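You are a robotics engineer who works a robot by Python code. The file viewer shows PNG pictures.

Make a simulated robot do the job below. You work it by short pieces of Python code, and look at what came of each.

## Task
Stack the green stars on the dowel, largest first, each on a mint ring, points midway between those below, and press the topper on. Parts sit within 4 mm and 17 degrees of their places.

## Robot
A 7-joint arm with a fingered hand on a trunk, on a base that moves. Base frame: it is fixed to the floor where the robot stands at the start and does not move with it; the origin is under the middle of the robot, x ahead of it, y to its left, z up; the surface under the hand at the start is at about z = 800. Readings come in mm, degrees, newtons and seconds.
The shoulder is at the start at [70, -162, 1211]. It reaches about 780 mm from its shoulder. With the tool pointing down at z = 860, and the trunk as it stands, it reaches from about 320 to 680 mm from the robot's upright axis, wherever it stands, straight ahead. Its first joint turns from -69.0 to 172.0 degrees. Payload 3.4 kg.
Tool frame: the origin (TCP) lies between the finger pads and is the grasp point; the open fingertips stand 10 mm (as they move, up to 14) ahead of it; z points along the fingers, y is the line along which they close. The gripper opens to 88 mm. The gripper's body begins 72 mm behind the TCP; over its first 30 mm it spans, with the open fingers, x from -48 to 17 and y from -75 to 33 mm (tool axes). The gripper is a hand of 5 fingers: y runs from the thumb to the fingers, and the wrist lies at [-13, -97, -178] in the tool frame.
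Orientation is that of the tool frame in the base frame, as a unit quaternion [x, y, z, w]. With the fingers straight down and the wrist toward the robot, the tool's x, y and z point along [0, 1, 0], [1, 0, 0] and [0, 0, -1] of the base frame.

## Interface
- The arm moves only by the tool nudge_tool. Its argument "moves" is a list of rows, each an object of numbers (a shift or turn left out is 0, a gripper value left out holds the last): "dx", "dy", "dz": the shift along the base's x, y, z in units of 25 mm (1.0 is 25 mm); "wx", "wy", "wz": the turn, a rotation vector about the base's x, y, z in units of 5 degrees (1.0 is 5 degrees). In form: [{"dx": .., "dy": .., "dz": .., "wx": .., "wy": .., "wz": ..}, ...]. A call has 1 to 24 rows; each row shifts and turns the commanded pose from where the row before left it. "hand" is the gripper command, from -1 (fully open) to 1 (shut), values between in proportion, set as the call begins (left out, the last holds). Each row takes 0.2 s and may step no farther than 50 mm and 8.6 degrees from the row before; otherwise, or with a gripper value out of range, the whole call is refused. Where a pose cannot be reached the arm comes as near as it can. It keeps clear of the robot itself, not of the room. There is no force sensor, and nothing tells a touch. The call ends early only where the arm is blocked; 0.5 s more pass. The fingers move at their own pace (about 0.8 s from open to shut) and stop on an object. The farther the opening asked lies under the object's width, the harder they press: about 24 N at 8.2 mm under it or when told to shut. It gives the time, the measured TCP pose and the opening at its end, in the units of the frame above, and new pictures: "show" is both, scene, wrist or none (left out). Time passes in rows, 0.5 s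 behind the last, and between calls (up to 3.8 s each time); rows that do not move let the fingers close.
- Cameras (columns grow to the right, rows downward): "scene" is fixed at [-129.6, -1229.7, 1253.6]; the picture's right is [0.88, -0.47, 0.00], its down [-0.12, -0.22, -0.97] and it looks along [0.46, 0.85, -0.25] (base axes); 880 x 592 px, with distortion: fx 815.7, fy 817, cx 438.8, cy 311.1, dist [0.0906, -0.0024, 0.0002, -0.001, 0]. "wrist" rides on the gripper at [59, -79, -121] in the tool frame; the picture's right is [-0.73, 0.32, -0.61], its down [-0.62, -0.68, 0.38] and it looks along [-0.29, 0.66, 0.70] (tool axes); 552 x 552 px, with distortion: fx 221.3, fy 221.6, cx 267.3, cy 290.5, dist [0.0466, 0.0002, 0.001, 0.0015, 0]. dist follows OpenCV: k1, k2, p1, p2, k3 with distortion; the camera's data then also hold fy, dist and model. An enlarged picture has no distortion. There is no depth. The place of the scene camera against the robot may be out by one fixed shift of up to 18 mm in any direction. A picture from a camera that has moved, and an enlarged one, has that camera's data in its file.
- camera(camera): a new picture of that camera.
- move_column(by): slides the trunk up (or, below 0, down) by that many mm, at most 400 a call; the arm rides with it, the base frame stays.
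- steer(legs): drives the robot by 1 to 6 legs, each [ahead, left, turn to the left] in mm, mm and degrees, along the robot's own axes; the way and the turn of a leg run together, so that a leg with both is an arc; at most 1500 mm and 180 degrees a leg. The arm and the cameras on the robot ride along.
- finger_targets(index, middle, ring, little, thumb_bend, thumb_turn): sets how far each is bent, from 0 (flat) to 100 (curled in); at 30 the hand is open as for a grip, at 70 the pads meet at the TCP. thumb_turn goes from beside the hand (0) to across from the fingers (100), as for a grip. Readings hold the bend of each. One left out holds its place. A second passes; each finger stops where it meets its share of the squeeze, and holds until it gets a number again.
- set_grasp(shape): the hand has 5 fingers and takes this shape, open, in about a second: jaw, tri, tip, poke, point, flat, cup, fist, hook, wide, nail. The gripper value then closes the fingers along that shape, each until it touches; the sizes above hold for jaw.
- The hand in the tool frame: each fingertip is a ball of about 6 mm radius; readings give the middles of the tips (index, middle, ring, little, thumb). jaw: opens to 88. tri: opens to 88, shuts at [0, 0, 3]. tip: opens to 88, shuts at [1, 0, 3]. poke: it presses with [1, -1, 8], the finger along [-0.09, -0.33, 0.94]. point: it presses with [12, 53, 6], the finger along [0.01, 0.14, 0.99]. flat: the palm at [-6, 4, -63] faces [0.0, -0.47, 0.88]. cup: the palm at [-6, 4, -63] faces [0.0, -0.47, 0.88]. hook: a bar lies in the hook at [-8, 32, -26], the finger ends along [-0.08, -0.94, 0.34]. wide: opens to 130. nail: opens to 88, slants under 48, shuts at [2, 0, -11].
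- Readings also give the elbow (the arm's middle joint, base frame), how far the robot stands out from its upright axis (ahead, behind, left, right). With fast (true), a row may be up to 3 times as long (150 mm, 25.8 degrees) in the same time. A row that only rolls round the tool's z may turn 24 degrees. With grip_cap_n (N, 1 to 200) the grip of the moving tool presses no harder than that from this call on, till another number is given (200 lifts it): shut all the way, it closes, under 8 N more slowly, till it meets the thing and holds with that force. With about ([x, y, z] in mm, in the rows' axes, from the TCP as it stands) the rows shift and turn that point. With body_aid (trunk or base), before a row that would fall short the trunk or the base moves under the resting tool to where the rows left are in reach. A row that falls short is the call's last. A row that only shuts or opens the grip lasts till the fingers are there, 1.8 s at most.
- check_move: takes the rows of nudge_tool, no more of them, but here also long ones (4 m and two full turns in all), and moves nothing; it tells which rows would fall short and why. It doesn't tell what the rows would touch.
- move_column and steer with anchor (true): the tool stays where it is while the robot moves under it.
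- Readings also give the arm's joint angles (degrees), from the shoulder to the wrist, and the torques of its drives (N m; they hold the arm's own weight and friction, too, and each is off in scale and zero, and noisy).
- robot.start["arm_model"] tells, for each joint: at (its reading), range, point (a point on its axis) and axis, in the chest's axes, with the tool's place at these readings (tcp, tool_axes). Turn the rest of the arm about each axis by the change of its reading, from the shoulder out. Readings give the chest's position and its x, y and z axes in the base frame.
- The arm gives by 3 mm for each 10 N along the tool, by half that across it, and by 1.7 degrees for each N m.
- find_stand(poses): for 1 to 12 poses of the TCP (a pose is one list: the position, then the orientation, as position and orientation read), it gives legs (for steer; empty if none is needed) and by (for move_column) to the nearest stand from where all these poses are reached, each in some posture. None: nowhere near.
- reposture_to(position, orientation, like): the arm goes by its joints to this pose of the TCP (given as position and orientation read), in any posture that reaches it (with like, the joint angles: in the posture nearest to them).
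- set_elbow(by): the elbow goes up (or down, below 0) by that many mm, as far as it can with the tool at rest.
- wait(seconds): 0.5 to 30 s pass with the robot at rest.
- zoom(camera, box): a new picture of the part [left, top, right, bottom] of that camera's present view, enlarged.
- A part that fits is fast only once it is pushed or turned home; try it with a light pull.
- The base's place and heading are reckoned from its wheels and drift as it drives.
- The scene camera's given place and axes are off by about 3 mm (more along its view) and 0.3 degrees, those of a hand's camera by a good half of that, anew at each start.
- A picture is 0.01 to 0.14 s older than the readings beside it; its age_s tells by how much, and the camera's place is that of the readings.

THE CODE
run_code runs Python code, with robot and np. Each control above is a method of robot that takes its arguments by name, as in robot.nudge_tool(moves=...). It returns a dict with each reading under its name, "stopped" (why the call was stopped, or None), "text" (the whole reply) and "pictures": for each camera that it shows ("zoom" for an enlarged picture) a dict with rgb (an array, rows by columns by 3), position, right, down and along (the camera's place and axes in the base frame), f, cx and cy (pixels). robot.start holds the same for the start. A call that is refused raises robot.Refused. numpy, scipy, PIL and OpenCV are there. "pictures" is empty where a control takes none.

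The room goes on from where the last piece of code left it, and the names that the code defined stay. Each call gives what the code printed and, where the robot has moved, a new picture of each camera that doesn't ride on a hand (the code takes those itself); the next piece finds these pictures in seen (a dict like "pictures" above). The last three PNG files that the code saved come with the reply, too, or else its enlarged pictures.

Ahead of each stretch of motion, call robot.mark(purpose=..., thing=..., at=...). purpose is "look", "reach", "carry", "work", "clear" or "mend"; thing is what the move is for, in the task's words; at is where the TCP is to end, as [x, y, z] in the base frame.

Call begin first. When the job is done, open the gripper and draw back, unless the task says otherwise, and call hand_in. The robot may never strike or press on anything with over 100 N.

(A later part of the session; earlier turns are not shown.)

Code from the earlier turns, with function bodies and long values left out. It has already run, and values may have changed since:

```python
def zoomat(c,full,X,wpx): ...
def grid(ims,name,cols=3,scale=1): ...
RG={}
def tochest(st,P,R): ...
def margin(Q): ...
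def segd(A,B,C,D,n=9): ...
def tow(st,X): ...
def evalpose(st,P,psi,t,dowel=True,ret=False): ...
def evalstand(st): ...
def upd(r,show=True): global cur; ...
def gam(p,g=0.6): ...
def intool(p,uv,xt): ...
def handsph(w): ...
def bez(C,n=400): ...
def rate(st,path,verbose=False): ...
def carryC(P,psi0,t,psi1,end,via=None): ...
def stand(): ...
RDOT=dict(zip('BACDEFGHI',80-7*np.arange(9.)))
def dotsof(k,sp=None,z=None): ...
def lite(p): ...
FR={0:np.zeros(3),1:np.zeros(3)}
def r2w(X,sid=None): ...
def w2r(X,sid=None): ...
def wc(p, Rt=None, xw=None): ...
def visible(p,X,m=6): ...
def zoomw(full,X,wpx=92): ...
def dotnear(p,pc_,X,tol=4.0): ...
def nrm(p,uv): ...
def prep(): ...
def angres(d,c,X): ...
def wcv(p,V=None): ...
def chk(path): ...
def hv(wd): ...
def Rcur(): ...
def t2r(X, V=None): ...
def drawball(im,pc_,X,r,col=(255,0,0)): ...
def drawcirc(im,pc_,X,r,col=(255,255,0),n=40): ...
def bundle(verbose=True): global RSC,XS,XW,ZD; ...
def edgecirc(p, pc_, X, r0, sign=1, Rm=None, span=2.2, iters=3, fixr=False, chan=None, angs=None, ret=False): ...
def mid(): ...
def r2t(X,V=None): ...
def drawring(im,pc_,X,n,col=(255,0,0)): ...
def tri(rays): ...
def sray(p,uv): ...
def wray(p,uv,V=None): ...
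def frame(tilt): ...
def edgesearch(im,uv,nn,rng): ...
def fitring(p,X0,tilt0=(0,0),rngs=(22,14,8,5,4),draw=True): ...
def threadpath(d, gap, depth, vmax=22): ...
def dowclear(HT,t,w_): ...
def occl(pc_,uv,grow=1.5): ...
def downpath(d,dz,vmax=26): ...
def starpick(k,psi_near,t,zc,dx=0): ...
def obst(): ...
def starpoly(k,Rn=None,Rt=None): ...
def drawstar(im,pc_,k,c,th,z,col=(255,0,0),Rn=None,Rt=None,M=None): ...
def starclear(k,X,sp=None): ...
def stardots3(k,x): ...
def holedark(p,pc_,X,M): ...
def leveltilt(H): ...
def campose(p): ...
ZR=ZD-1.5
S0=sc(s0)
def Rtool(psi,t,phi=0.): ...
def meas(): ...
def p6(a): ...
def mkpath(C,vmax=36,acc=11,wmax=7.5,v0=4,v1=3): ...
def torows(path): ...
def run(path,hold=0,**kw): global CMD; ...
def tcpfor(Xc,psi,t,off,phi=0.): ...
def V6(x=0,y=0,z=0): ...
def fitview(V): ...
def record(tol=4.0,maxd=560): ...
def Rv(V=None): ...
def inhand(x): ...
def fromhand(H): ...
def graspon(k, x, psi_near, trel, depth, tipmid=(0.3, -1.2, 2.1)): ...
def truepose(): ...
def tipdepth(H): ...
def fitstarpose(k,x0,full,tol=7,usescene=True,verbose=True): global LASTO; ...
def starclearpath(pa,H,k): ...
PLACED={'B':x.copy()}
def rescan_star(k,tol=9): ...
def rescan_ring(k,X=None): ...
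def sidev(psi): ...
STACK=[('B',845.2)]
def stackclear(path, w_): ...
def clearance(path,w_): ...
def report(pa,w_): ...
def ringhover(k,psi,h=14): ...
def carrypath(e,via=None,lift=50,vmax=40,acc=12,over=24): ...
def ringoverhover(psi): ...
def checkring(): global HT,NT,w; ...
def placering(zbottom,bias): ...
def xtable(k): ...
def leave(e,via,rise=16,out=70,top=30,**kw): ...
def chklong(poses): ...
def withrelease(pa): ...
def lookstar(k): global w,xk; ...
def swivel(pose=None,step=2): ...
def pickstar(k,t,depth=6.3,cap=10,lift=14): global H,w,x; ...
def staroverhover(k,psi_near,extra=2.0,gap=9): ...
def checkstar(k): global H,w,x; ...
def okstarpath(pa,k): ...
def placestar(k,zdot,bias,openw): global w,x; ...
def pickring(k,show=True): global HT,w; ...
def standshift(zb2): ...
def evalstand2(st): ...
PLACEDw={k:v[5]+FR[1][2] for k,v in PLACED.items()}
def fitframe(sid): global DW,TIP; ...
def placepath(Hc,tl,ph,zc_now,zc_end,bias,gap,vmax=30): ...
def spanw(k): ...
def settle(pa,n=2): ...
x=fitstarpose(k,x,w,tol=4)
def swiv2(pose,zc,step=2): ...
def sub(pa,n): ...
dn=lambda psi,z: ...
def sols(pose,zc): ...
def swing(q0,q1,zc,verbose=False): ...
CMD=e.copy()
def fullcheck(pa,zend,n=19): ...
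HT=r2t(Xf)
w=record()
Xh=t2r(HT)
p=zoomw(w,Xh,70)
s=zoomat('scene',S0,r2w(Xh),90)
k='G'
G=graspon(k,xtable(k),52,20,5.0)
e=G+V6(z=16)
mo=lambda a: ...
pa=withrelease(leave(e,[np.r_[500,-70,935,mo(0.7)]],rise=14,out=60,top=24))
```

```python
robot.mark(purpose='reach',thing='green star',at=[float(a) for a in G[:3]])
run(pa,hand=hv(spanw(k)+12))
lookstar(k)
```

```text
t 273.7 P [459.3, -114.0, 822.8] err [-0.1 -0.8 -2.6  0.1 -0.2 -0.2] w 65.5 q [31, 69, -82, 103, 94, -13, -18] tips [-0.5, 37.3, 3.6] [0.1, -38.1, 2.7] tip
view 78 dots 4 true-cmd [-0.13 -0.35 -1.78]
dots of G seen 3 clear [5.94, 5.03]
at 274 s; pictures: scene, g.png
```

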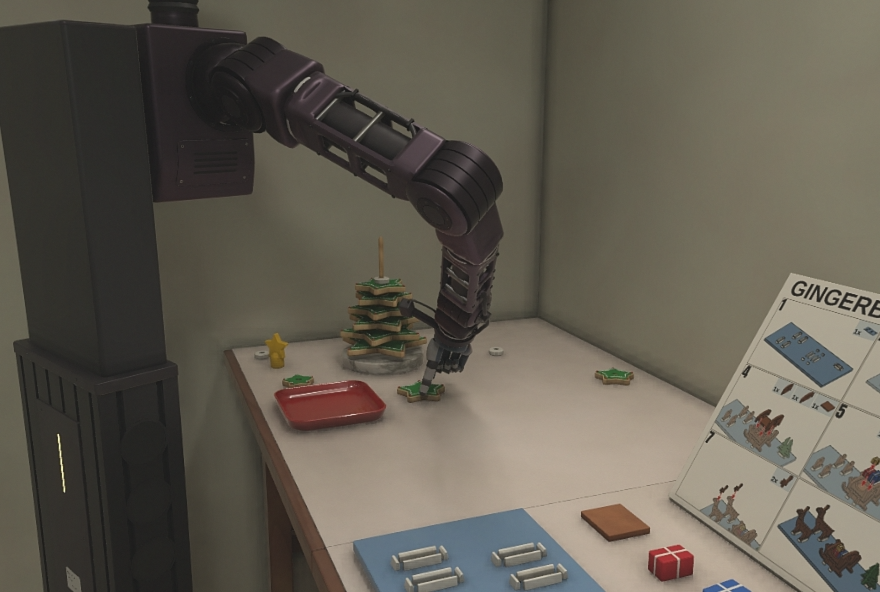

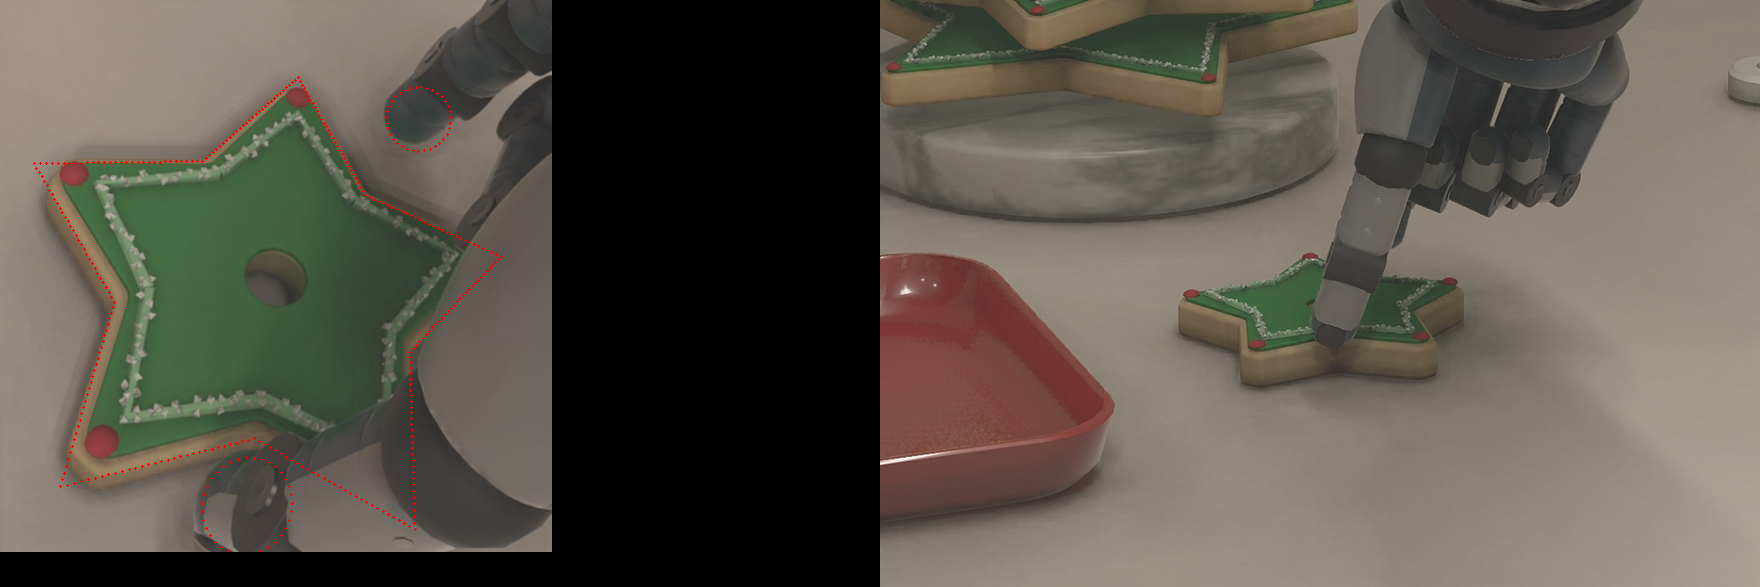

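```python
pickstar(k,20,depth=6.6,lift=0)
for pn in (36,108):
    e=staroverhover(k,pn,extra=3); print(e.round(1))
    mo=lambda a:CMD[3:]+(e[3:]-CMD[3:])*a
    pa=settle(carrypath(e,via=[np.r_[475,-110,960,mo(0.4)],np.r_[480,-60,1085,mo(0.8)]],over=22),1)
    report(pa,46); print(okstarpath(pa,k),fullcheck(pa,960))
```

```text
shift [ -0.39  -0.26 -15.92   0.04   0.1    0.32]
t 275.0 P [459.5, -113.8, 808.6] err [ 0.5 -0.4 -0.9  0.1  0.  -0. ] w 64.7 q [29, 67, -81, 100, 98, -13, -24] tips [-0.5, 37.3, 3.6] [1.0, -37.8, 2.5] tip
t 275.8 P [459.6, -113.9, 808.3] err [ 0.6 -0.5 -1.2  0.1  0.  -0. ] w 60.1 q [29, 67, -81, 100, 98, -13, -24] tips [1.0, 35.1, 3.7] [1.8, -37.2, 2.3] tip
view 79 dots 0 true-cmd [ 0.85 -0.2  -0.97]
star G [ 450.18 -106.99  811.97   -0.72   -0.04   69.78] [('w0', 0.07), ('s0', 0.96), ('w1', 0.14), ('s1', 0.78), ('w2', 0.03), ('s2', 0.25), ('s3', 0.18), ('s4', 0.43), ('h5', 0.19)]
[12.15 -0.75  0.74] [20.48  0.65] depth [6.27, 5.5]
[ 473.5   72.9 1048.7   35.6   23.5   -0.6]
rows 15 margin 7 every row is in reach
 dowel [161, 161, 161, 161, 160, 158, 154, 146, 135, 118, 93, 60, 39, 31, 25, 22]
 stack [82, 82, 82, 81, 84, 95, 103, 107, 114, 125, 126, 115, 111, 105, 95, 88]
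 z [809, 809, 819, 841, 874, 912, 951, 989, 1026, 1059, 1077, 1075, 1071, 1066, 1056, 1049]
 least height over tip 26.5
True every row is in reach
[ 476.9   86.  1048.7  107.6   23.5   -0.6]
rows 16 margin 13 every row is in reach
 dowel [161, 161, 161, 160, 159, 155, 149, 141, 129, 113, 92, 63, 36, 24, 27, 25, 21]
 stack [82, 82, 81, 81, 82, 90, 95, 99, 102, 112, 121, 118, 114, 110, 105, 94, 88]
 z [809, 809, 819, 839, 869, 906, 941, 976, 1012, 1045, 1071, 1078, 1074, 1071, 1066, 1055, 1049]
 least height over tip 25.9
True every row is in reach
at 276 s; pictures: scene, g.png
```

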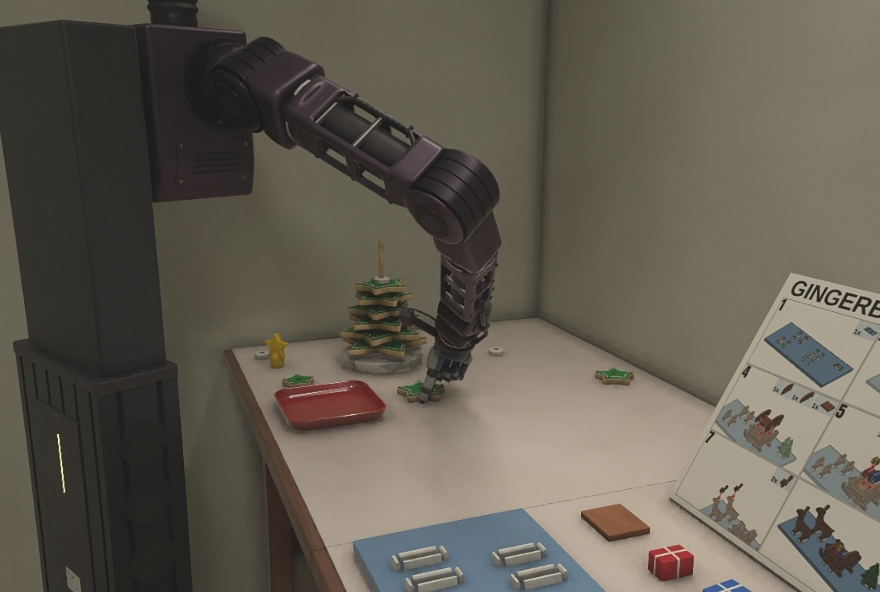

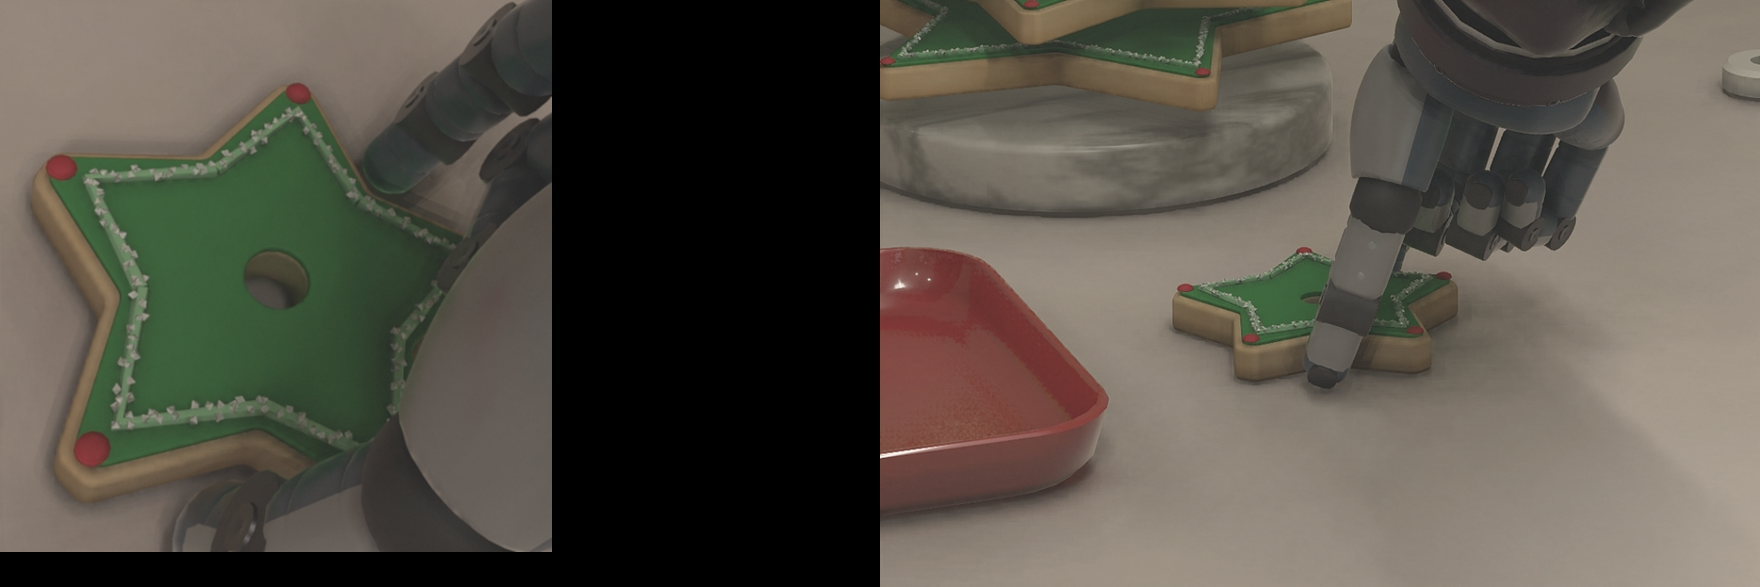

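```python
run([CMD,CMD+V6(z=1.4)],hold=3,hand=1)
w=record(); x=fitstarpose(k,x,w,tol=4); H=inhand(x); print(H[0].round(2),np.round(leveltilt(H),2),'depth',tipdepth(H))
p=zoomw(w,x[:3],int(np.clip(RDOT[k]*3.4,120,260))); s=zoomat('scene',S0,r2w(x[:3]),100)
grid([gam(p,0.8),gam(s,0.8)],'g.png',2)
```

```text
t 277.1 P [459.5, -114.2, 809.6] err [ 0.5 -0.8 -1.3  0.1  0.  -0.1] w 45.5 q [29, 67, -81, 100, 98, -12, -24] tips [0.0, 24.2, 3.7] [-1.0, -37.5, 2.4] tip
view 80 dots 0 true-cmd [ 0.52  0.23 -1.21]
star G [ 446.44 -110.61  811.98   -0.48   -0.03   69.15] [('w0', 0.05), ('s0', 0.73), ('w1', 0.09), ('s1', 0.5), ('w2', 0.01), ('s2', 0.15), ('s3', 0.24), ('s4', 0.33), ('h5', 0.13)]
[11.92 -6.05  1.87] [20.39  0.56] depth [5.57, 5.31]
at 277 s; pictures: scene, g.png
```

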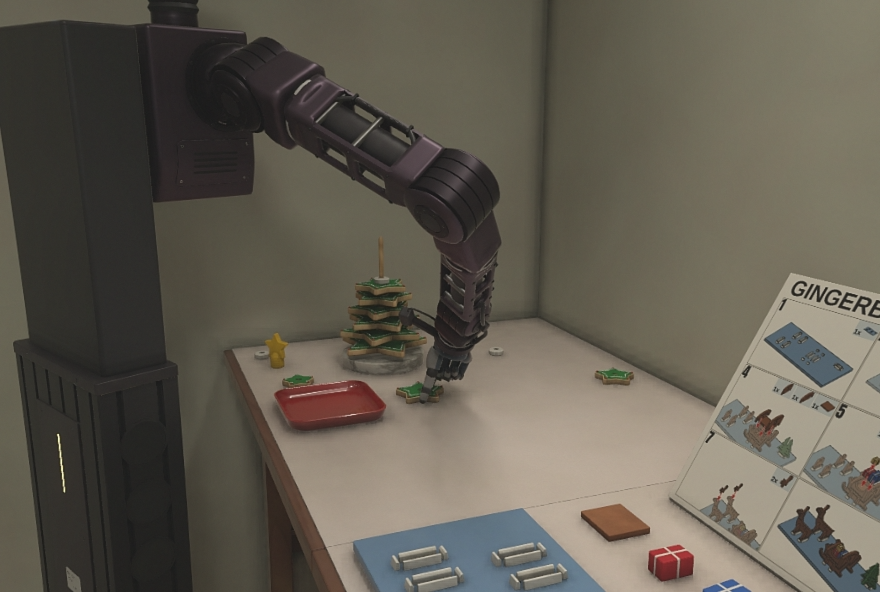

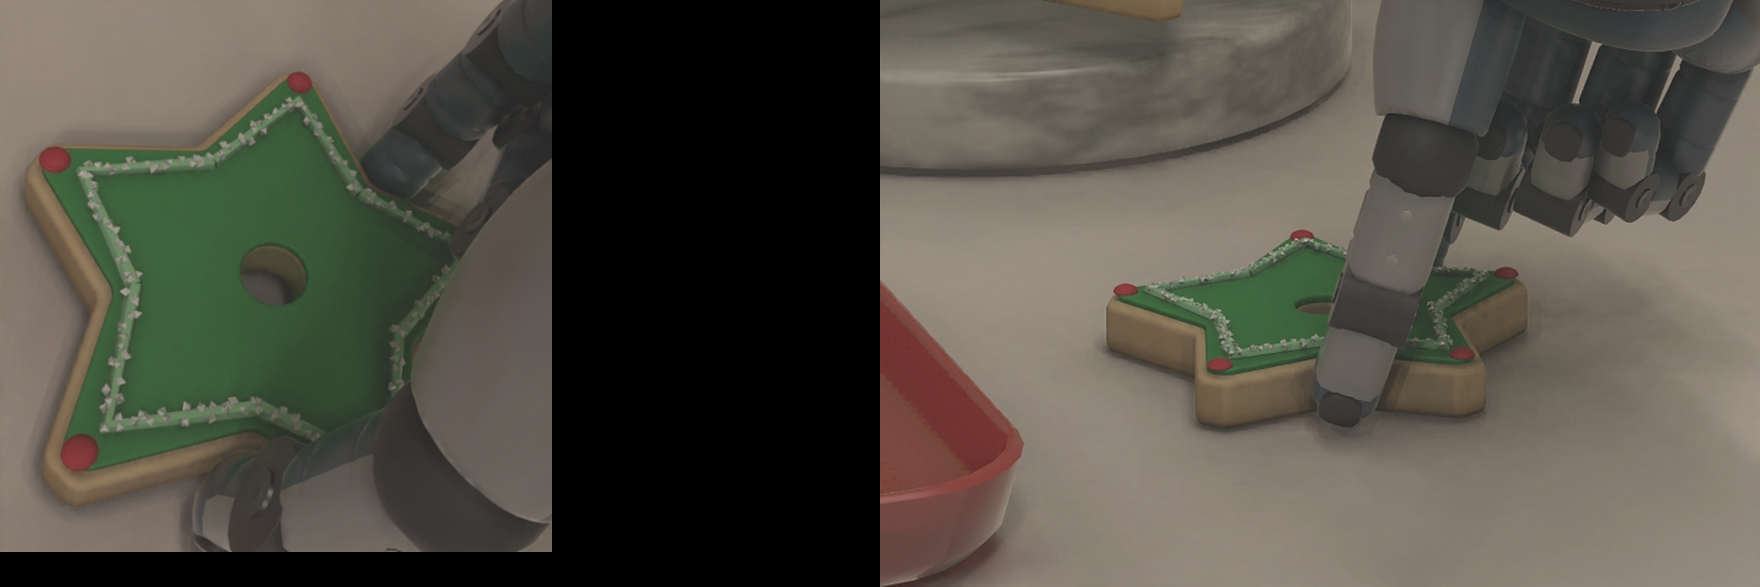

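```python
e=staroverhover(k,36,extra=3); print(e.round(1))
mo=lambda a:CMD[3:]+(e[3:]-CMD[3:])*a
pa=settle(carrypath(e,via=[np.r_[480,-110,960,mo(0.4)],np.r_[490,-55,1085,mo(0.8)]],over=22),1)
report(pa,46)
c=chklong(list(pa)+[e-V6(z=40),e-V6(z=85),e+V6(40,-50,-55),np.array([620,20,900,32,22,0.]),ringhover('r4',30,h=0)]); print(c)
assert okstarpath(pa,k) and c.startswith('every')
robot.mark(purpose='carry',thing='green star',at=[float(e[0]),float(e[1]),968.])
run(pa); checkstar(k)
```

```text
[ 478.    75.9 1049.9   36.1   23.4   -0.6]
rows 15 margin 8 every row is in reach
 dowel [161, 161, 161, 161, 160, 158, 154, 146, 134, 117, 92, 60, 40, 35, 22, 18]
 stack [82, 82, 82, 81, 85, 95, 103, 107, 113, 124, 126, 116, 112, 107, 96, 89]
 z [811, 811, 821, 842, 875, 914, 952, 989, 1026, 1059, 1078, 1076, 1072, 1068, 1057, 1050]
every row is in reach
 least height over tip 26.5
t 280.6 P [477.5, 75.6, 1049.4] err [-0.5 -0.3 -0.5  0.1  0.2 -0. ] w 42.3 q [58, 51, -69, 134, 48, -63, 70] tips [0.9, 23.2, 4.2] [0.1, -34.0, 2.9] tip
view 81 dots 0 true-cmd [-0.16  0.19 -0.44]
star G [ 466.44   82.14 1051.67    0.58   -0.04   53.98] [('w0', 0.04), ('w1', 0.08), ('s1', 0.36), ('w2', 0.01), ('s2', 0.39), ('s3', 0.21), ('s4', 0.28), ('h5', 0.07)]
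[11.54 -5.63  2.59] level at [23.01  0.18] depth [5.55, 4.85] off tip [-0.38  0.14 12.47]
at 281 s; pictures: scene, g.png
```

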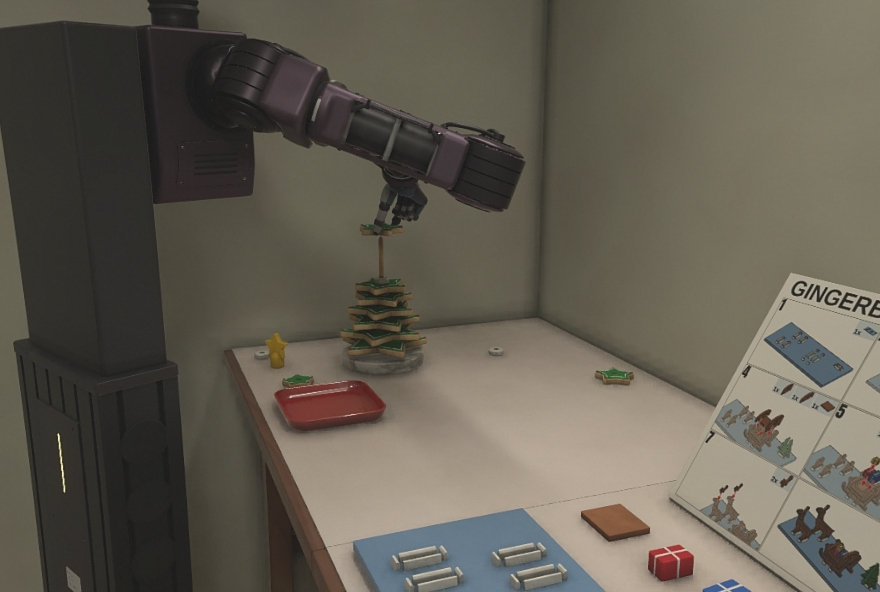

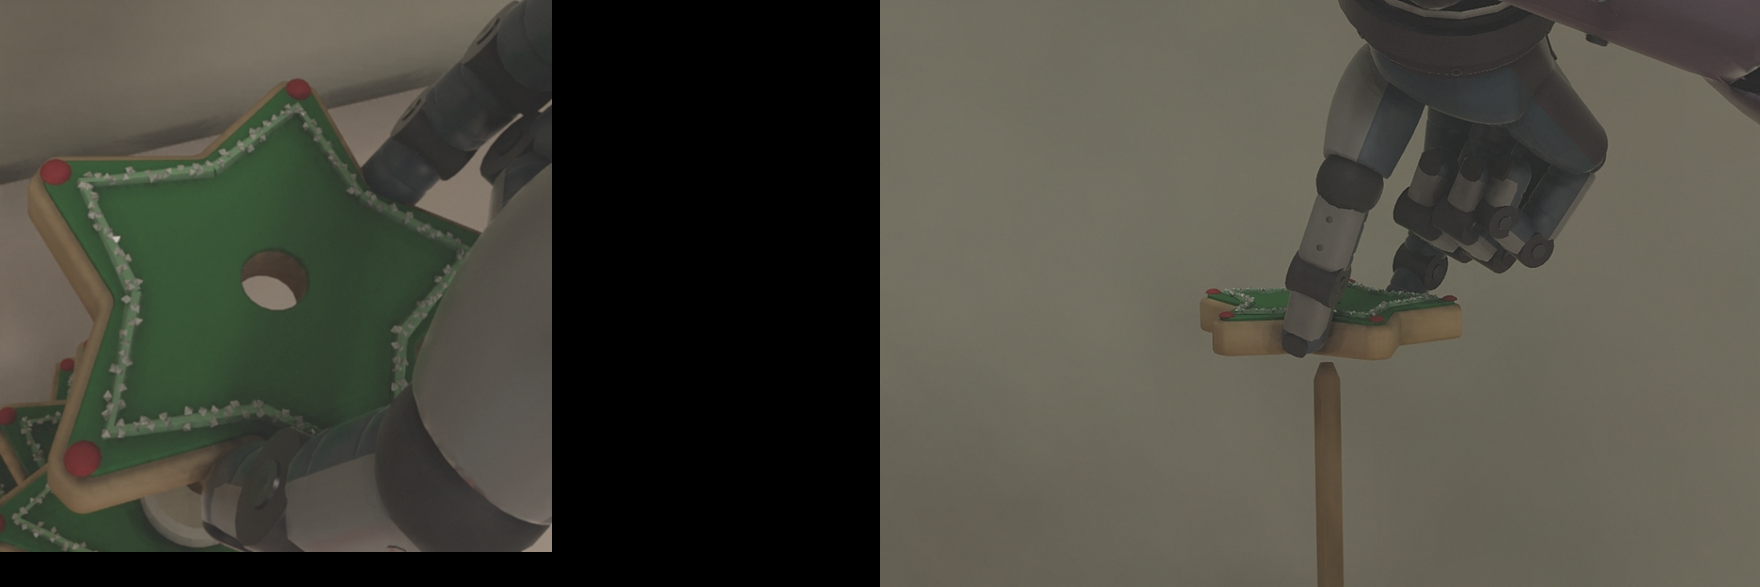

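```python
c=chk([CMD,CMD-V6(z=40),CMD-V6(z=82)]); print(c); assert c.startswith('every')
placestar('G',971.4,[0.3,0.4,0.2],74)
PLACEDw['G']=PLACED['G'][5]+FR[2][2]; print(STACK,{k:round(v[5]%72,1) for k,v in PLACED.items()})
```

```text
every row is in reach
12 [-0.1 -0.3 -2.3  0.  -0.4  0.4] every row is in reach
t 283.2 P [477.2, 76.1, 968.8] err [-0.7  0.5 -0.3  0.1 -0.1  0. ] w 42.3 q [48, 50, -75, 126, 36, -54, 69] tips [0.9, 23.2, 4.2] [0.1, -34.0, 2.9] tip
view 82 dots 0 true-cmd [-0.35  0.9  -0.65]
star G [466.23  82.48 970.98  -0.23   0.06  54.06] [('w0', 0.04), ('w1', 0.08), ('s1', 0.54), ('w2', 0.03), ('s2', 0.34), ('h5', 0.06)]
t 284.5 P [477.1, 76.0, 968.8] err [-0.8  0.4 -0.3  0.1 -0.1  0. ] w 75.3 q [48, 50, -75, 126, 36, -54, 69] tips [-0.1, 42.8, 2.6] [0.0, -44.8, 3.1] tip
view 83 dots 0 true-cmd [-0.45  0.82 -0.66]
star G [466.32  82.45 970.97  -0.13   0.13  53.7 ] [('w0', 0.06), ('w1', 0.09), ('s1', 0.49), ('w2', 0.04), ('s2', 0.26), ('h5', 0.02)]
turn from the one below 36.1 pitch 20.55
[('B', 845.2), ('A', 866.2014743074709), ('C', 887.4950385464415), ('D', 908.6194835577269), ('E', 929.4877908926438), ('F', 950.421008493196), ('G', 970.9691692361365)] {'B': np.float64(55.0), 'A': np.float64(18.0), 'C': np.float64(54.0), 'D': np.float64(17.6), 'E': np.float64(53.6), 'F': np.float64(17.6), 'G': np.float64(53.7)}
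at 285 s; pictures: scene, g.png
```

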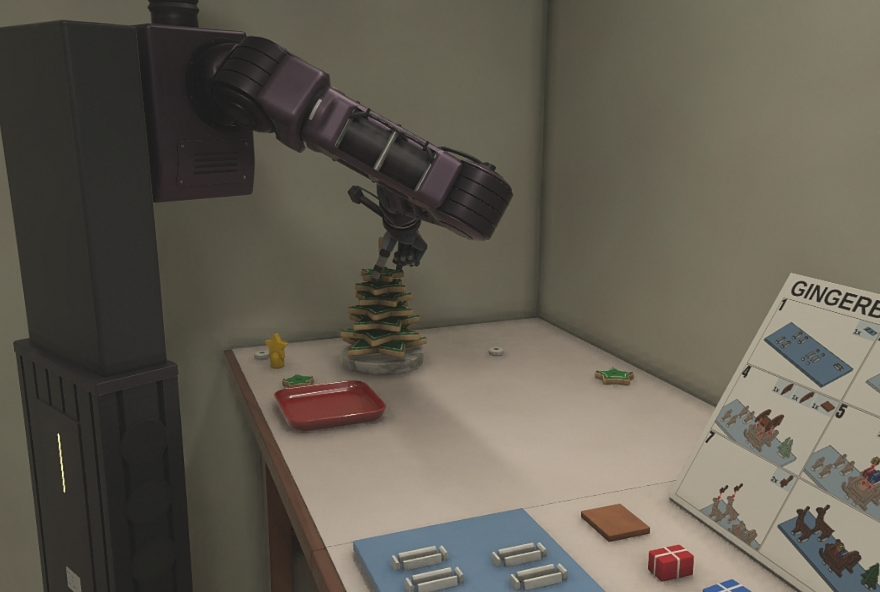

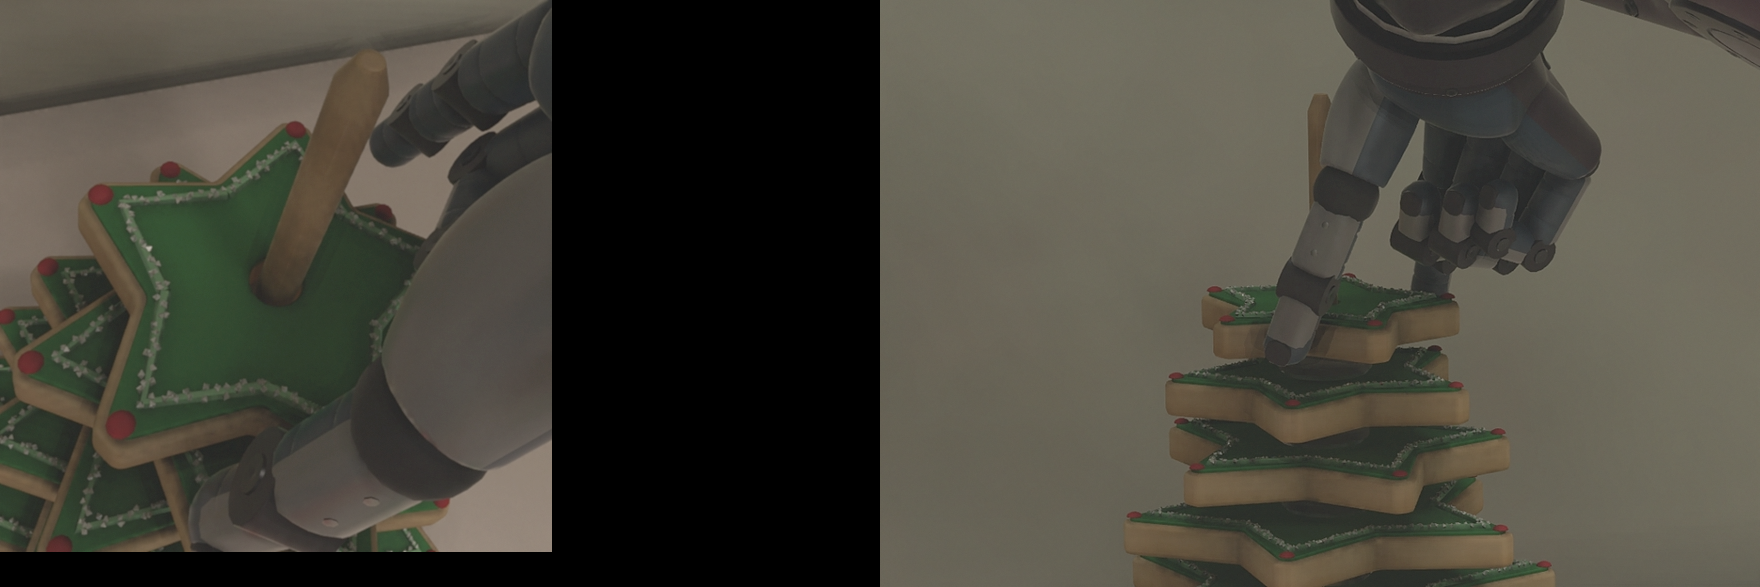

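```python
e=ringhover('r4',30); mo=lambda a:CMD[3:]+(e[3:]-CMD[3:])*a
pa=leave(e,[np.r_[625,10,950,mo(0.7)]],rise=18,out=65,top=28); report(pa,74)
assert chk(pa).startswith('every') and stackclear(pa,74)[10:].min()>6 and clearance(pa,74).min()>5
robot.mark(purpose='reach',thing='mint ring',at=[float(a) for a in ringhover('r4',30,h=0)[:3]])
run(pa)
w=robot.camera(camera='wrist')['pictures']['wrist']
X=w2r([*RG['r4'],ZR]); grid([gam(w,0.8),gam(zoomw(w,X,150),0.8)],'g.png',2)
```

```text
rows 13 margin 25 every row is in reach
 dowel [19, 19, 28, 48, 70, 90, 108, 109, 113, 121, 129, 133, 135, 135]
 stack [-6, -6, 7, 19, 35, 51, 65, 76, 84, 89, 92, 93, 91, 89]
 z [969, 975, 988, 994, 989, 978, 961, 939, 913, 886, 862, 843, 830, 823]
t 287.5 P [678.2, 25.0, 822.7] err [ 0.7  0.8 -0.7  0.2  0.2 -0. ] w 74.3 q [49, 32, -74, 55, 90, -26, -1] tips [-0.1, 42.8, 2.6] [0.0, -44.8, 3.1] tip
at 288 s; pictures: scene, g.png
```

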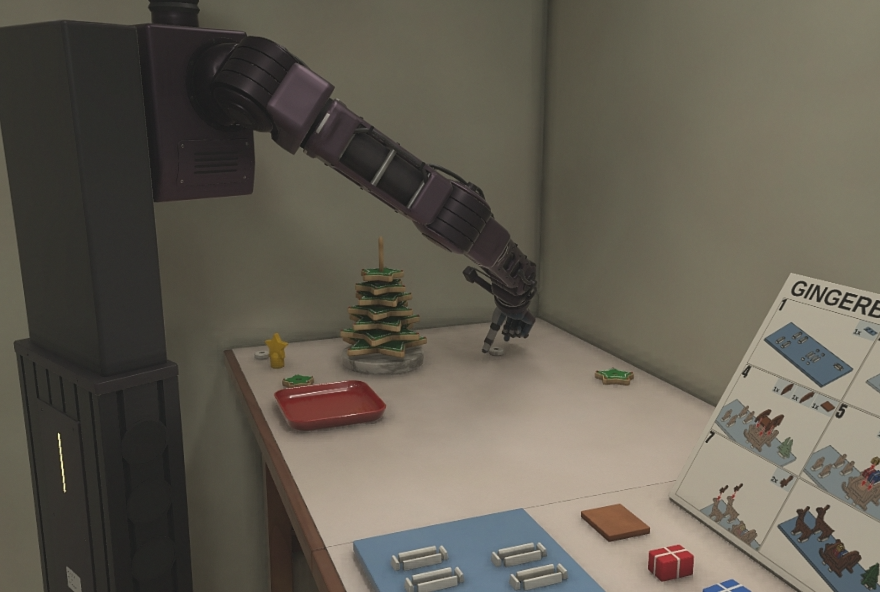

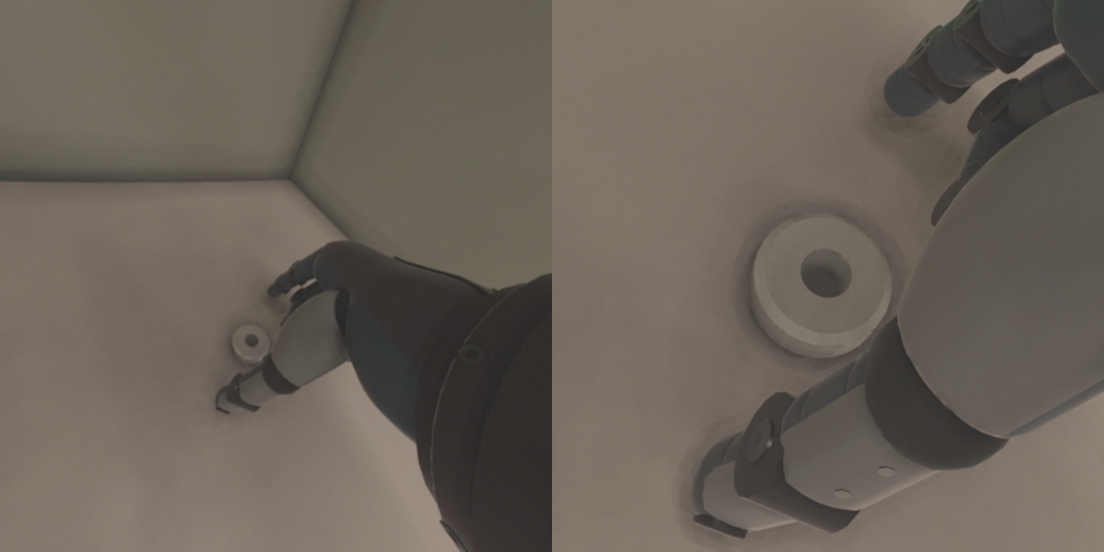

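```python
pickring('r4')
e=ringoverhover(50); pa=settle(carrypath(e,over=18),1); report(pa,28); print(fullcheck(pa,975)); print(pa[:,:3].round().astype(int).tolist())
```

```text
view 84 dots 0 true-cmd [ 0.96  1.59 -0.99]
ring r4 [676.69  26.61 811.03] vs scene [0.19 1.26 0.  ] 5.16 1.0
shift [ -0.77  -0.34 -12.62]
t 288.6 P [677.1, 25.0, 811.3] err [0.4 1.1 0.5 0.1 0.3 0.1] w 39.4 q [48, 31, -73, 52, 93, -26, -5] tips [0.3, 24.0, 2.7] [-0.2, -27.2, 3.7] tip
t 289.4 P [677.2, 24.9, 811.6] err [0.5 1.  0.8 0.1 0.2 0. ] w 20.2 q [48, 31, -73, 52, 93, -26, -5] tips [-0.3, 16.5, 4.5] [0.1, -20.4, 3.1] tip
view 85 dots 0 true-cmd [ 0.73  1.34 -0.28]
held [675.71  25.78 810.49] [-0.013 -0.017  1.   ] 0.85 tool [ 1.2  -1.23  0.56] tips under top [4.26, 2.72]
rows 15 margin 22 every row is in reach
 dowel [135, 135, 135, 133, 130, 125, 127, 136, 136, 114, 86, 55, 33, 23, 18, 13]
 stack [86, 86, 88, 93, 100, 111, 112, 111, 106, 103, 97, 89, 87, 84, 76, 69]
 z [811, 811, 820, 841, 872, 909, 946, 982, 1016, 1046, 1065, 1069, 1069, 1065, 1057, 1050]
every row is in reach
[[677, 24, 811], [677, 24, 811], [676, 24, 820], [674, 25, 841], [669, 26, 872], [660, 29, 909], [649, 32, 946], [636, 35, 982], [619, 40, 1016], [596, 46, 1046], [565, 55, 1065], [529, 65, 1069], [500, 73, 1069], [479, 79, 1065], [468, 82, 1057], [468, 82, 1050]]
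at 289 s; pictures: scene, g.png
```

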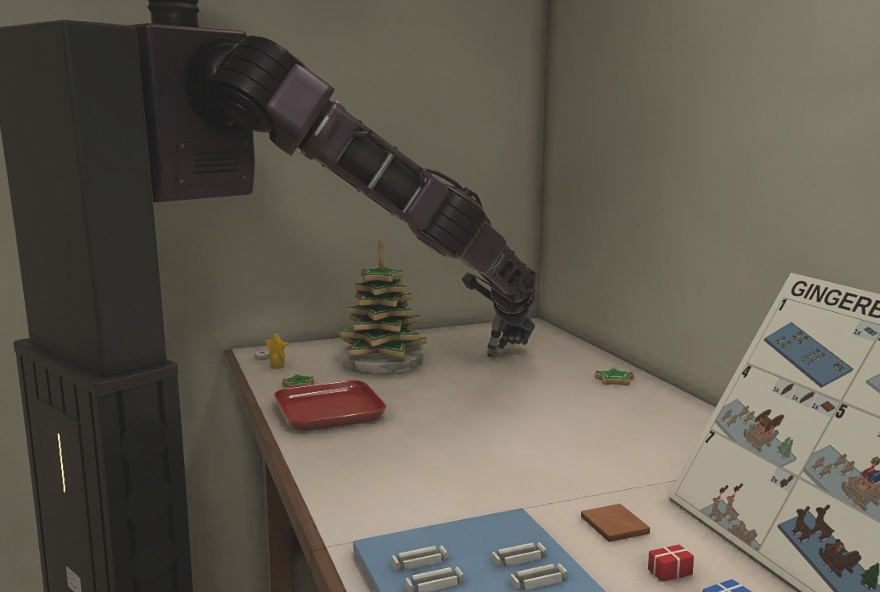

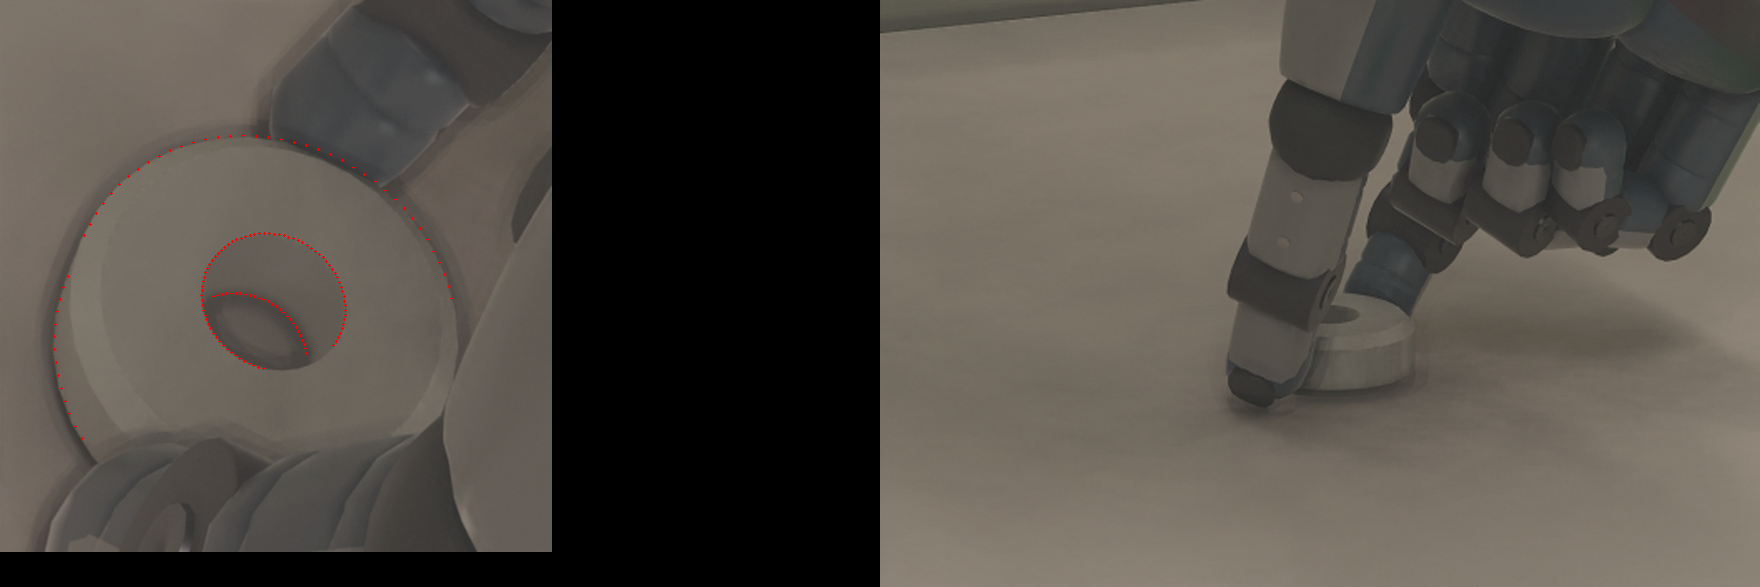

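```python
robot.mark(purpose='carry',thing='mint ring',at=[float(e[0]),float(e[1]),981.])
run(pa)
checkring()
```

```text
t 292.9 P [467.3, 82.4, 1049.1] err [-0.7  0.5 -1.4 -0.1  0.1  0.1] w 21.9 q [68, 51, -80, 130, 60, -54, 56] tips [-0.3, 16.9, 3.6] [-0.1, -18.8, 2.3] tip
view 86 dots 3 true-cmd [-0.85  0.36 -2.43]
ring [ 465.71   82.25 1048.69] off tip [-1.14  0.15 10.69] [0.005 0.009 1.   ] 0.88 tool [ 1.31 -0.92 -0.17] was [ 1.2  -1.23  0.56]
at 293 s; pictures: scene, g.png
```

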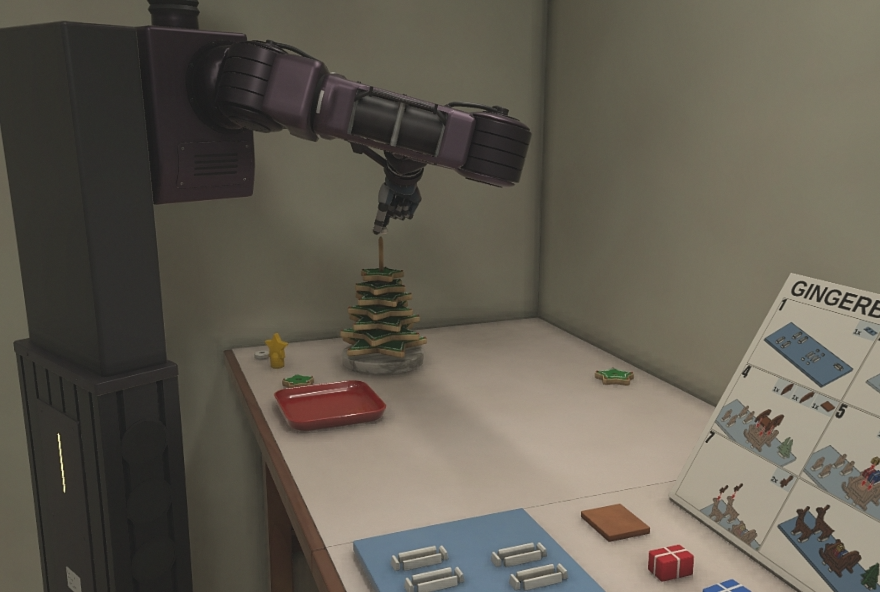

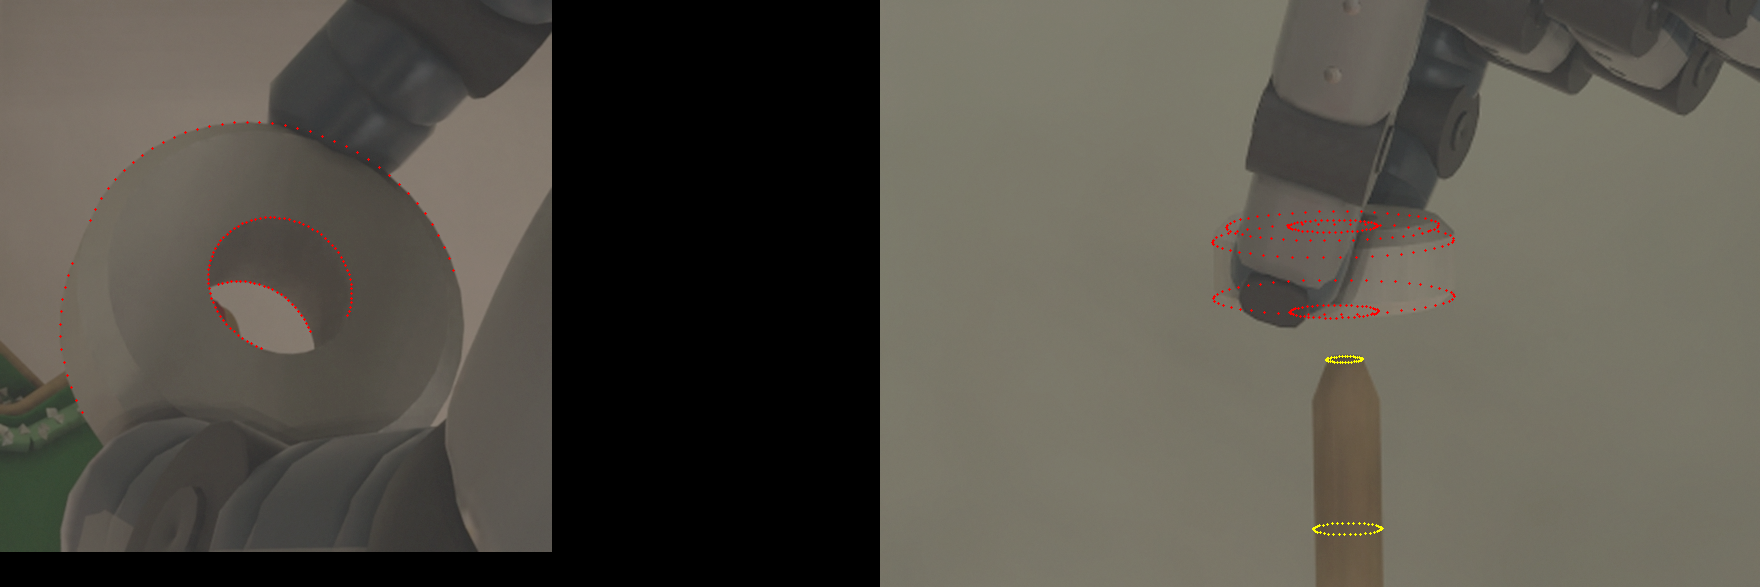

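```python
placering(STACK[-1][1]-0.1,[0.0,0.4,-0.2])
w=record(); Xh=t2r(HT); p=zoomw(w,Xh,70); s=zoomat('scene',S0,r2w(Xh),90); grid([gam(p,0.8),gam(s,0.8)],'g.png',2); print(Xh.round(2))
k='H'
for pn in (-34,38):
    G=graspon(k,xtable(k),pn,20,5.0); e=G+V6(z=16); print(G.round(1),spanw(k))
    mo=lambda a:CMD[3:]+(e[3:]-CMD[3:])*a
    pa=withrelease(leave(e,[np.r_[700,-130,930,mo(0.7)]],rise=14,out=70,top=24)); report(pa,spanw(k)+12); print(chklong(list(pa)+[G-V6(z=3)]),evalpose(stand(),G[:3],G[3],G[4],True,True))
```

```text
11 [ 0.3 -0.2 -2.4  0.   0.   0. ] every row is in reach
t 295.4 P [468.1, 82.3, 981.2] err [-0.2  0.6  0.8 -0.1  0.1  0.1] w 22.2 q [58, 50, -82, 124, 51, -47, 54] tips [-0.3, 16.9, 3.6] [-0.1, -18.8, 2.3] tip
view 87 dots 2 true-cmd [ 0.24  0.51 -0.22]
[467.07  82.21 980.85]
[ 772.3 -205.   809.4  -33.8   20.     0. ] 43.35148924837794
rows 19 margin 25 every row is in reach
 dowel [7, 7, 8, 19, 40, 66, 94, 122, 143, 153, 166, 181, 199, 220, 243, 267, 286, 293, 296, 297]
 stack [-1, 0, 5, 16, 21, 35, 58, 82, 105, 127, 148, 169, 183, 197, 215, 232, 244, 251, 250, 249]
 z [980, 981, 986, 997, 1001, 998, 991, 982, 972, 962, 952, 940, 927, 912, 895, 876, 859, 843, 832, 825]
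every row is in reach (np.float64(21.470148876572722), array([  64.01657583,   37.2450605 , -121.39247887,   41.47014888,   42.43928816,  -17.97997665,  123.22380466]), array([ 462.61137466, -242.20128664, 1152.08805911]))
[ 784.  -203.2  809.4   38.2   20.     0. ] 43.35148924837794
rows 18 margin -99 row 14, 15, 16, 17, 18 (row 14: the arm is stretched; short by 24.0 mm and 1.0 degrees; no clear posture reaches the last pose from here; it does with the base 100.0 mm ahead and 0.0 to the left and the trunk moved by -150.0; with body_aid the robot looks for a place from which the rows are in reach)
 dowel [7, 7, 8, 21, 43, 74, 107, 140, 174, 202, 228, 254, 281, 309, 336, 358, 372, 379, 380]
 stack [-1, 0, 6, 16, 22, 42, 71, 99, 127, 154, 181, 208, 233, 259, 286, 307, 321, 323, 323]
 z [980, 981, 987, 997, 1001, 996, 988, 979, 968, 957, 944, 930, 915, 898, 879, 861, 845, 832, 825]
row 14, 15, 16, 17, 18, 19 (row 14: the arm is stretched; short by 24.0 mm and 1.0 degrees; no clear posture reaches the last pose from here; it does with the base 100.0 mm ahead and 0.0 to the left and the trunk moved by -150.0; with body_aid the robot looks for a place from which the rows are in reach) (-99, None, None)
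at 295 s; pictures: scene, g.png
```

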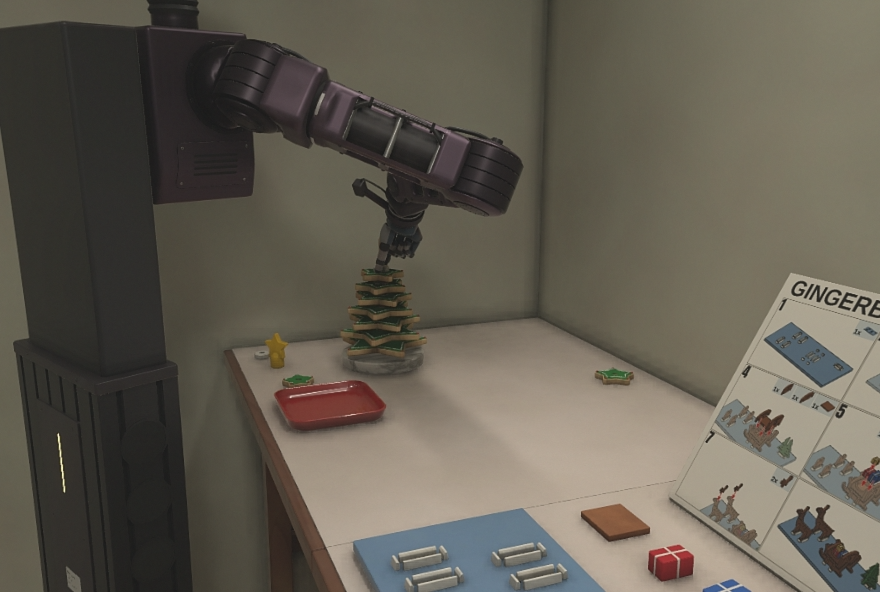

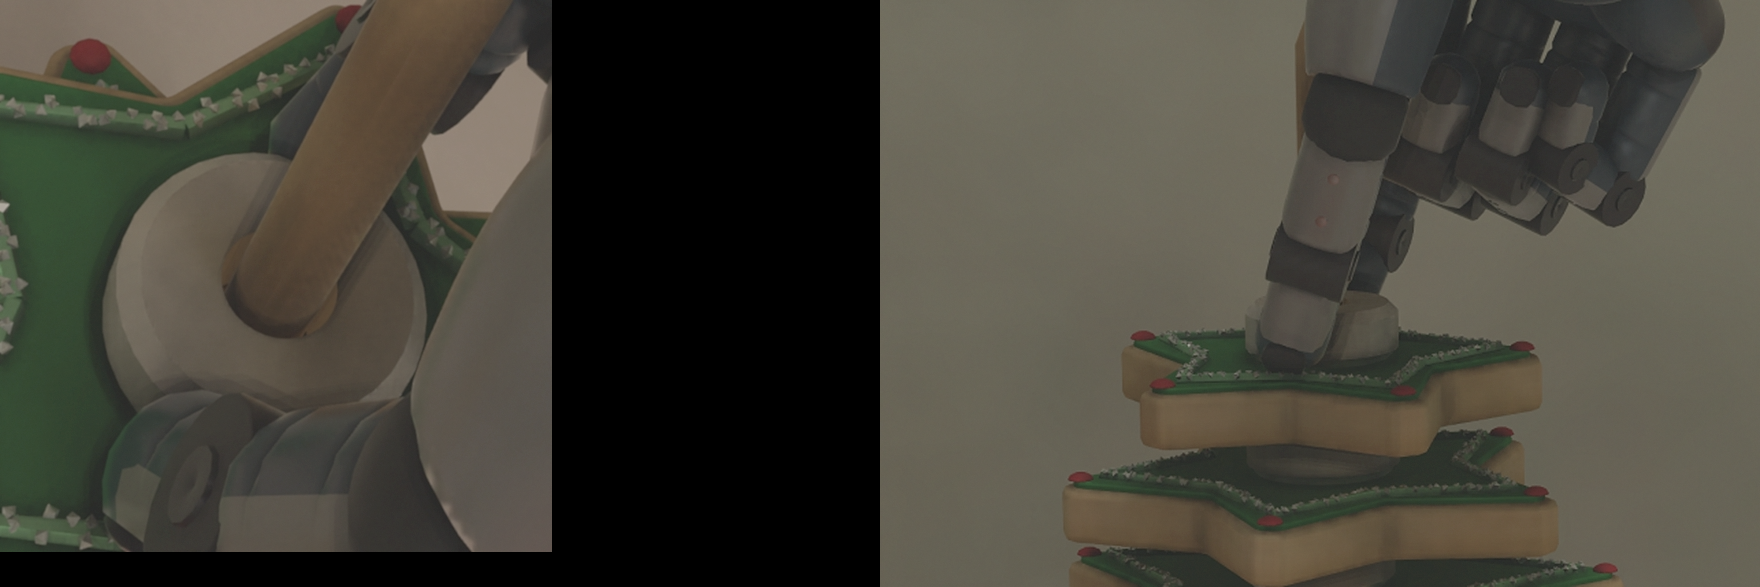

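```python
G=graspon(k,xtable(k),-34,20,5.0); e=G+V6(z=16)
pa=withrelease(leave(e,[np.r_[700,-130,930,mo(0.7)]],rise=14,out=70,top=24))
assert chk(pa).startswith('every')
robot.mark(purpose='reach',thing='green star',at=[float(a) for a in G[:3]])
run(pa,hand=hv(spanw(k)+12))
lookstar(k)
```

```text
t 300.8 P [771.6, -206.7, 823.7] err [-0.7 -1.7 -1.7 -0.1  0.   0.1] w 56.3 q [46, 42, -67, 48, 31, -32, 91] tips [-0.5, 33.5, 3.5] [0.3, -33.2, 1.3] tip
view 88 dots 4 true-cmd [-0.87 -1.38 -2.07]
dots of H seen 4 clear [6.95, 4.41]
at 301 s; pictures: scene, g.png
```

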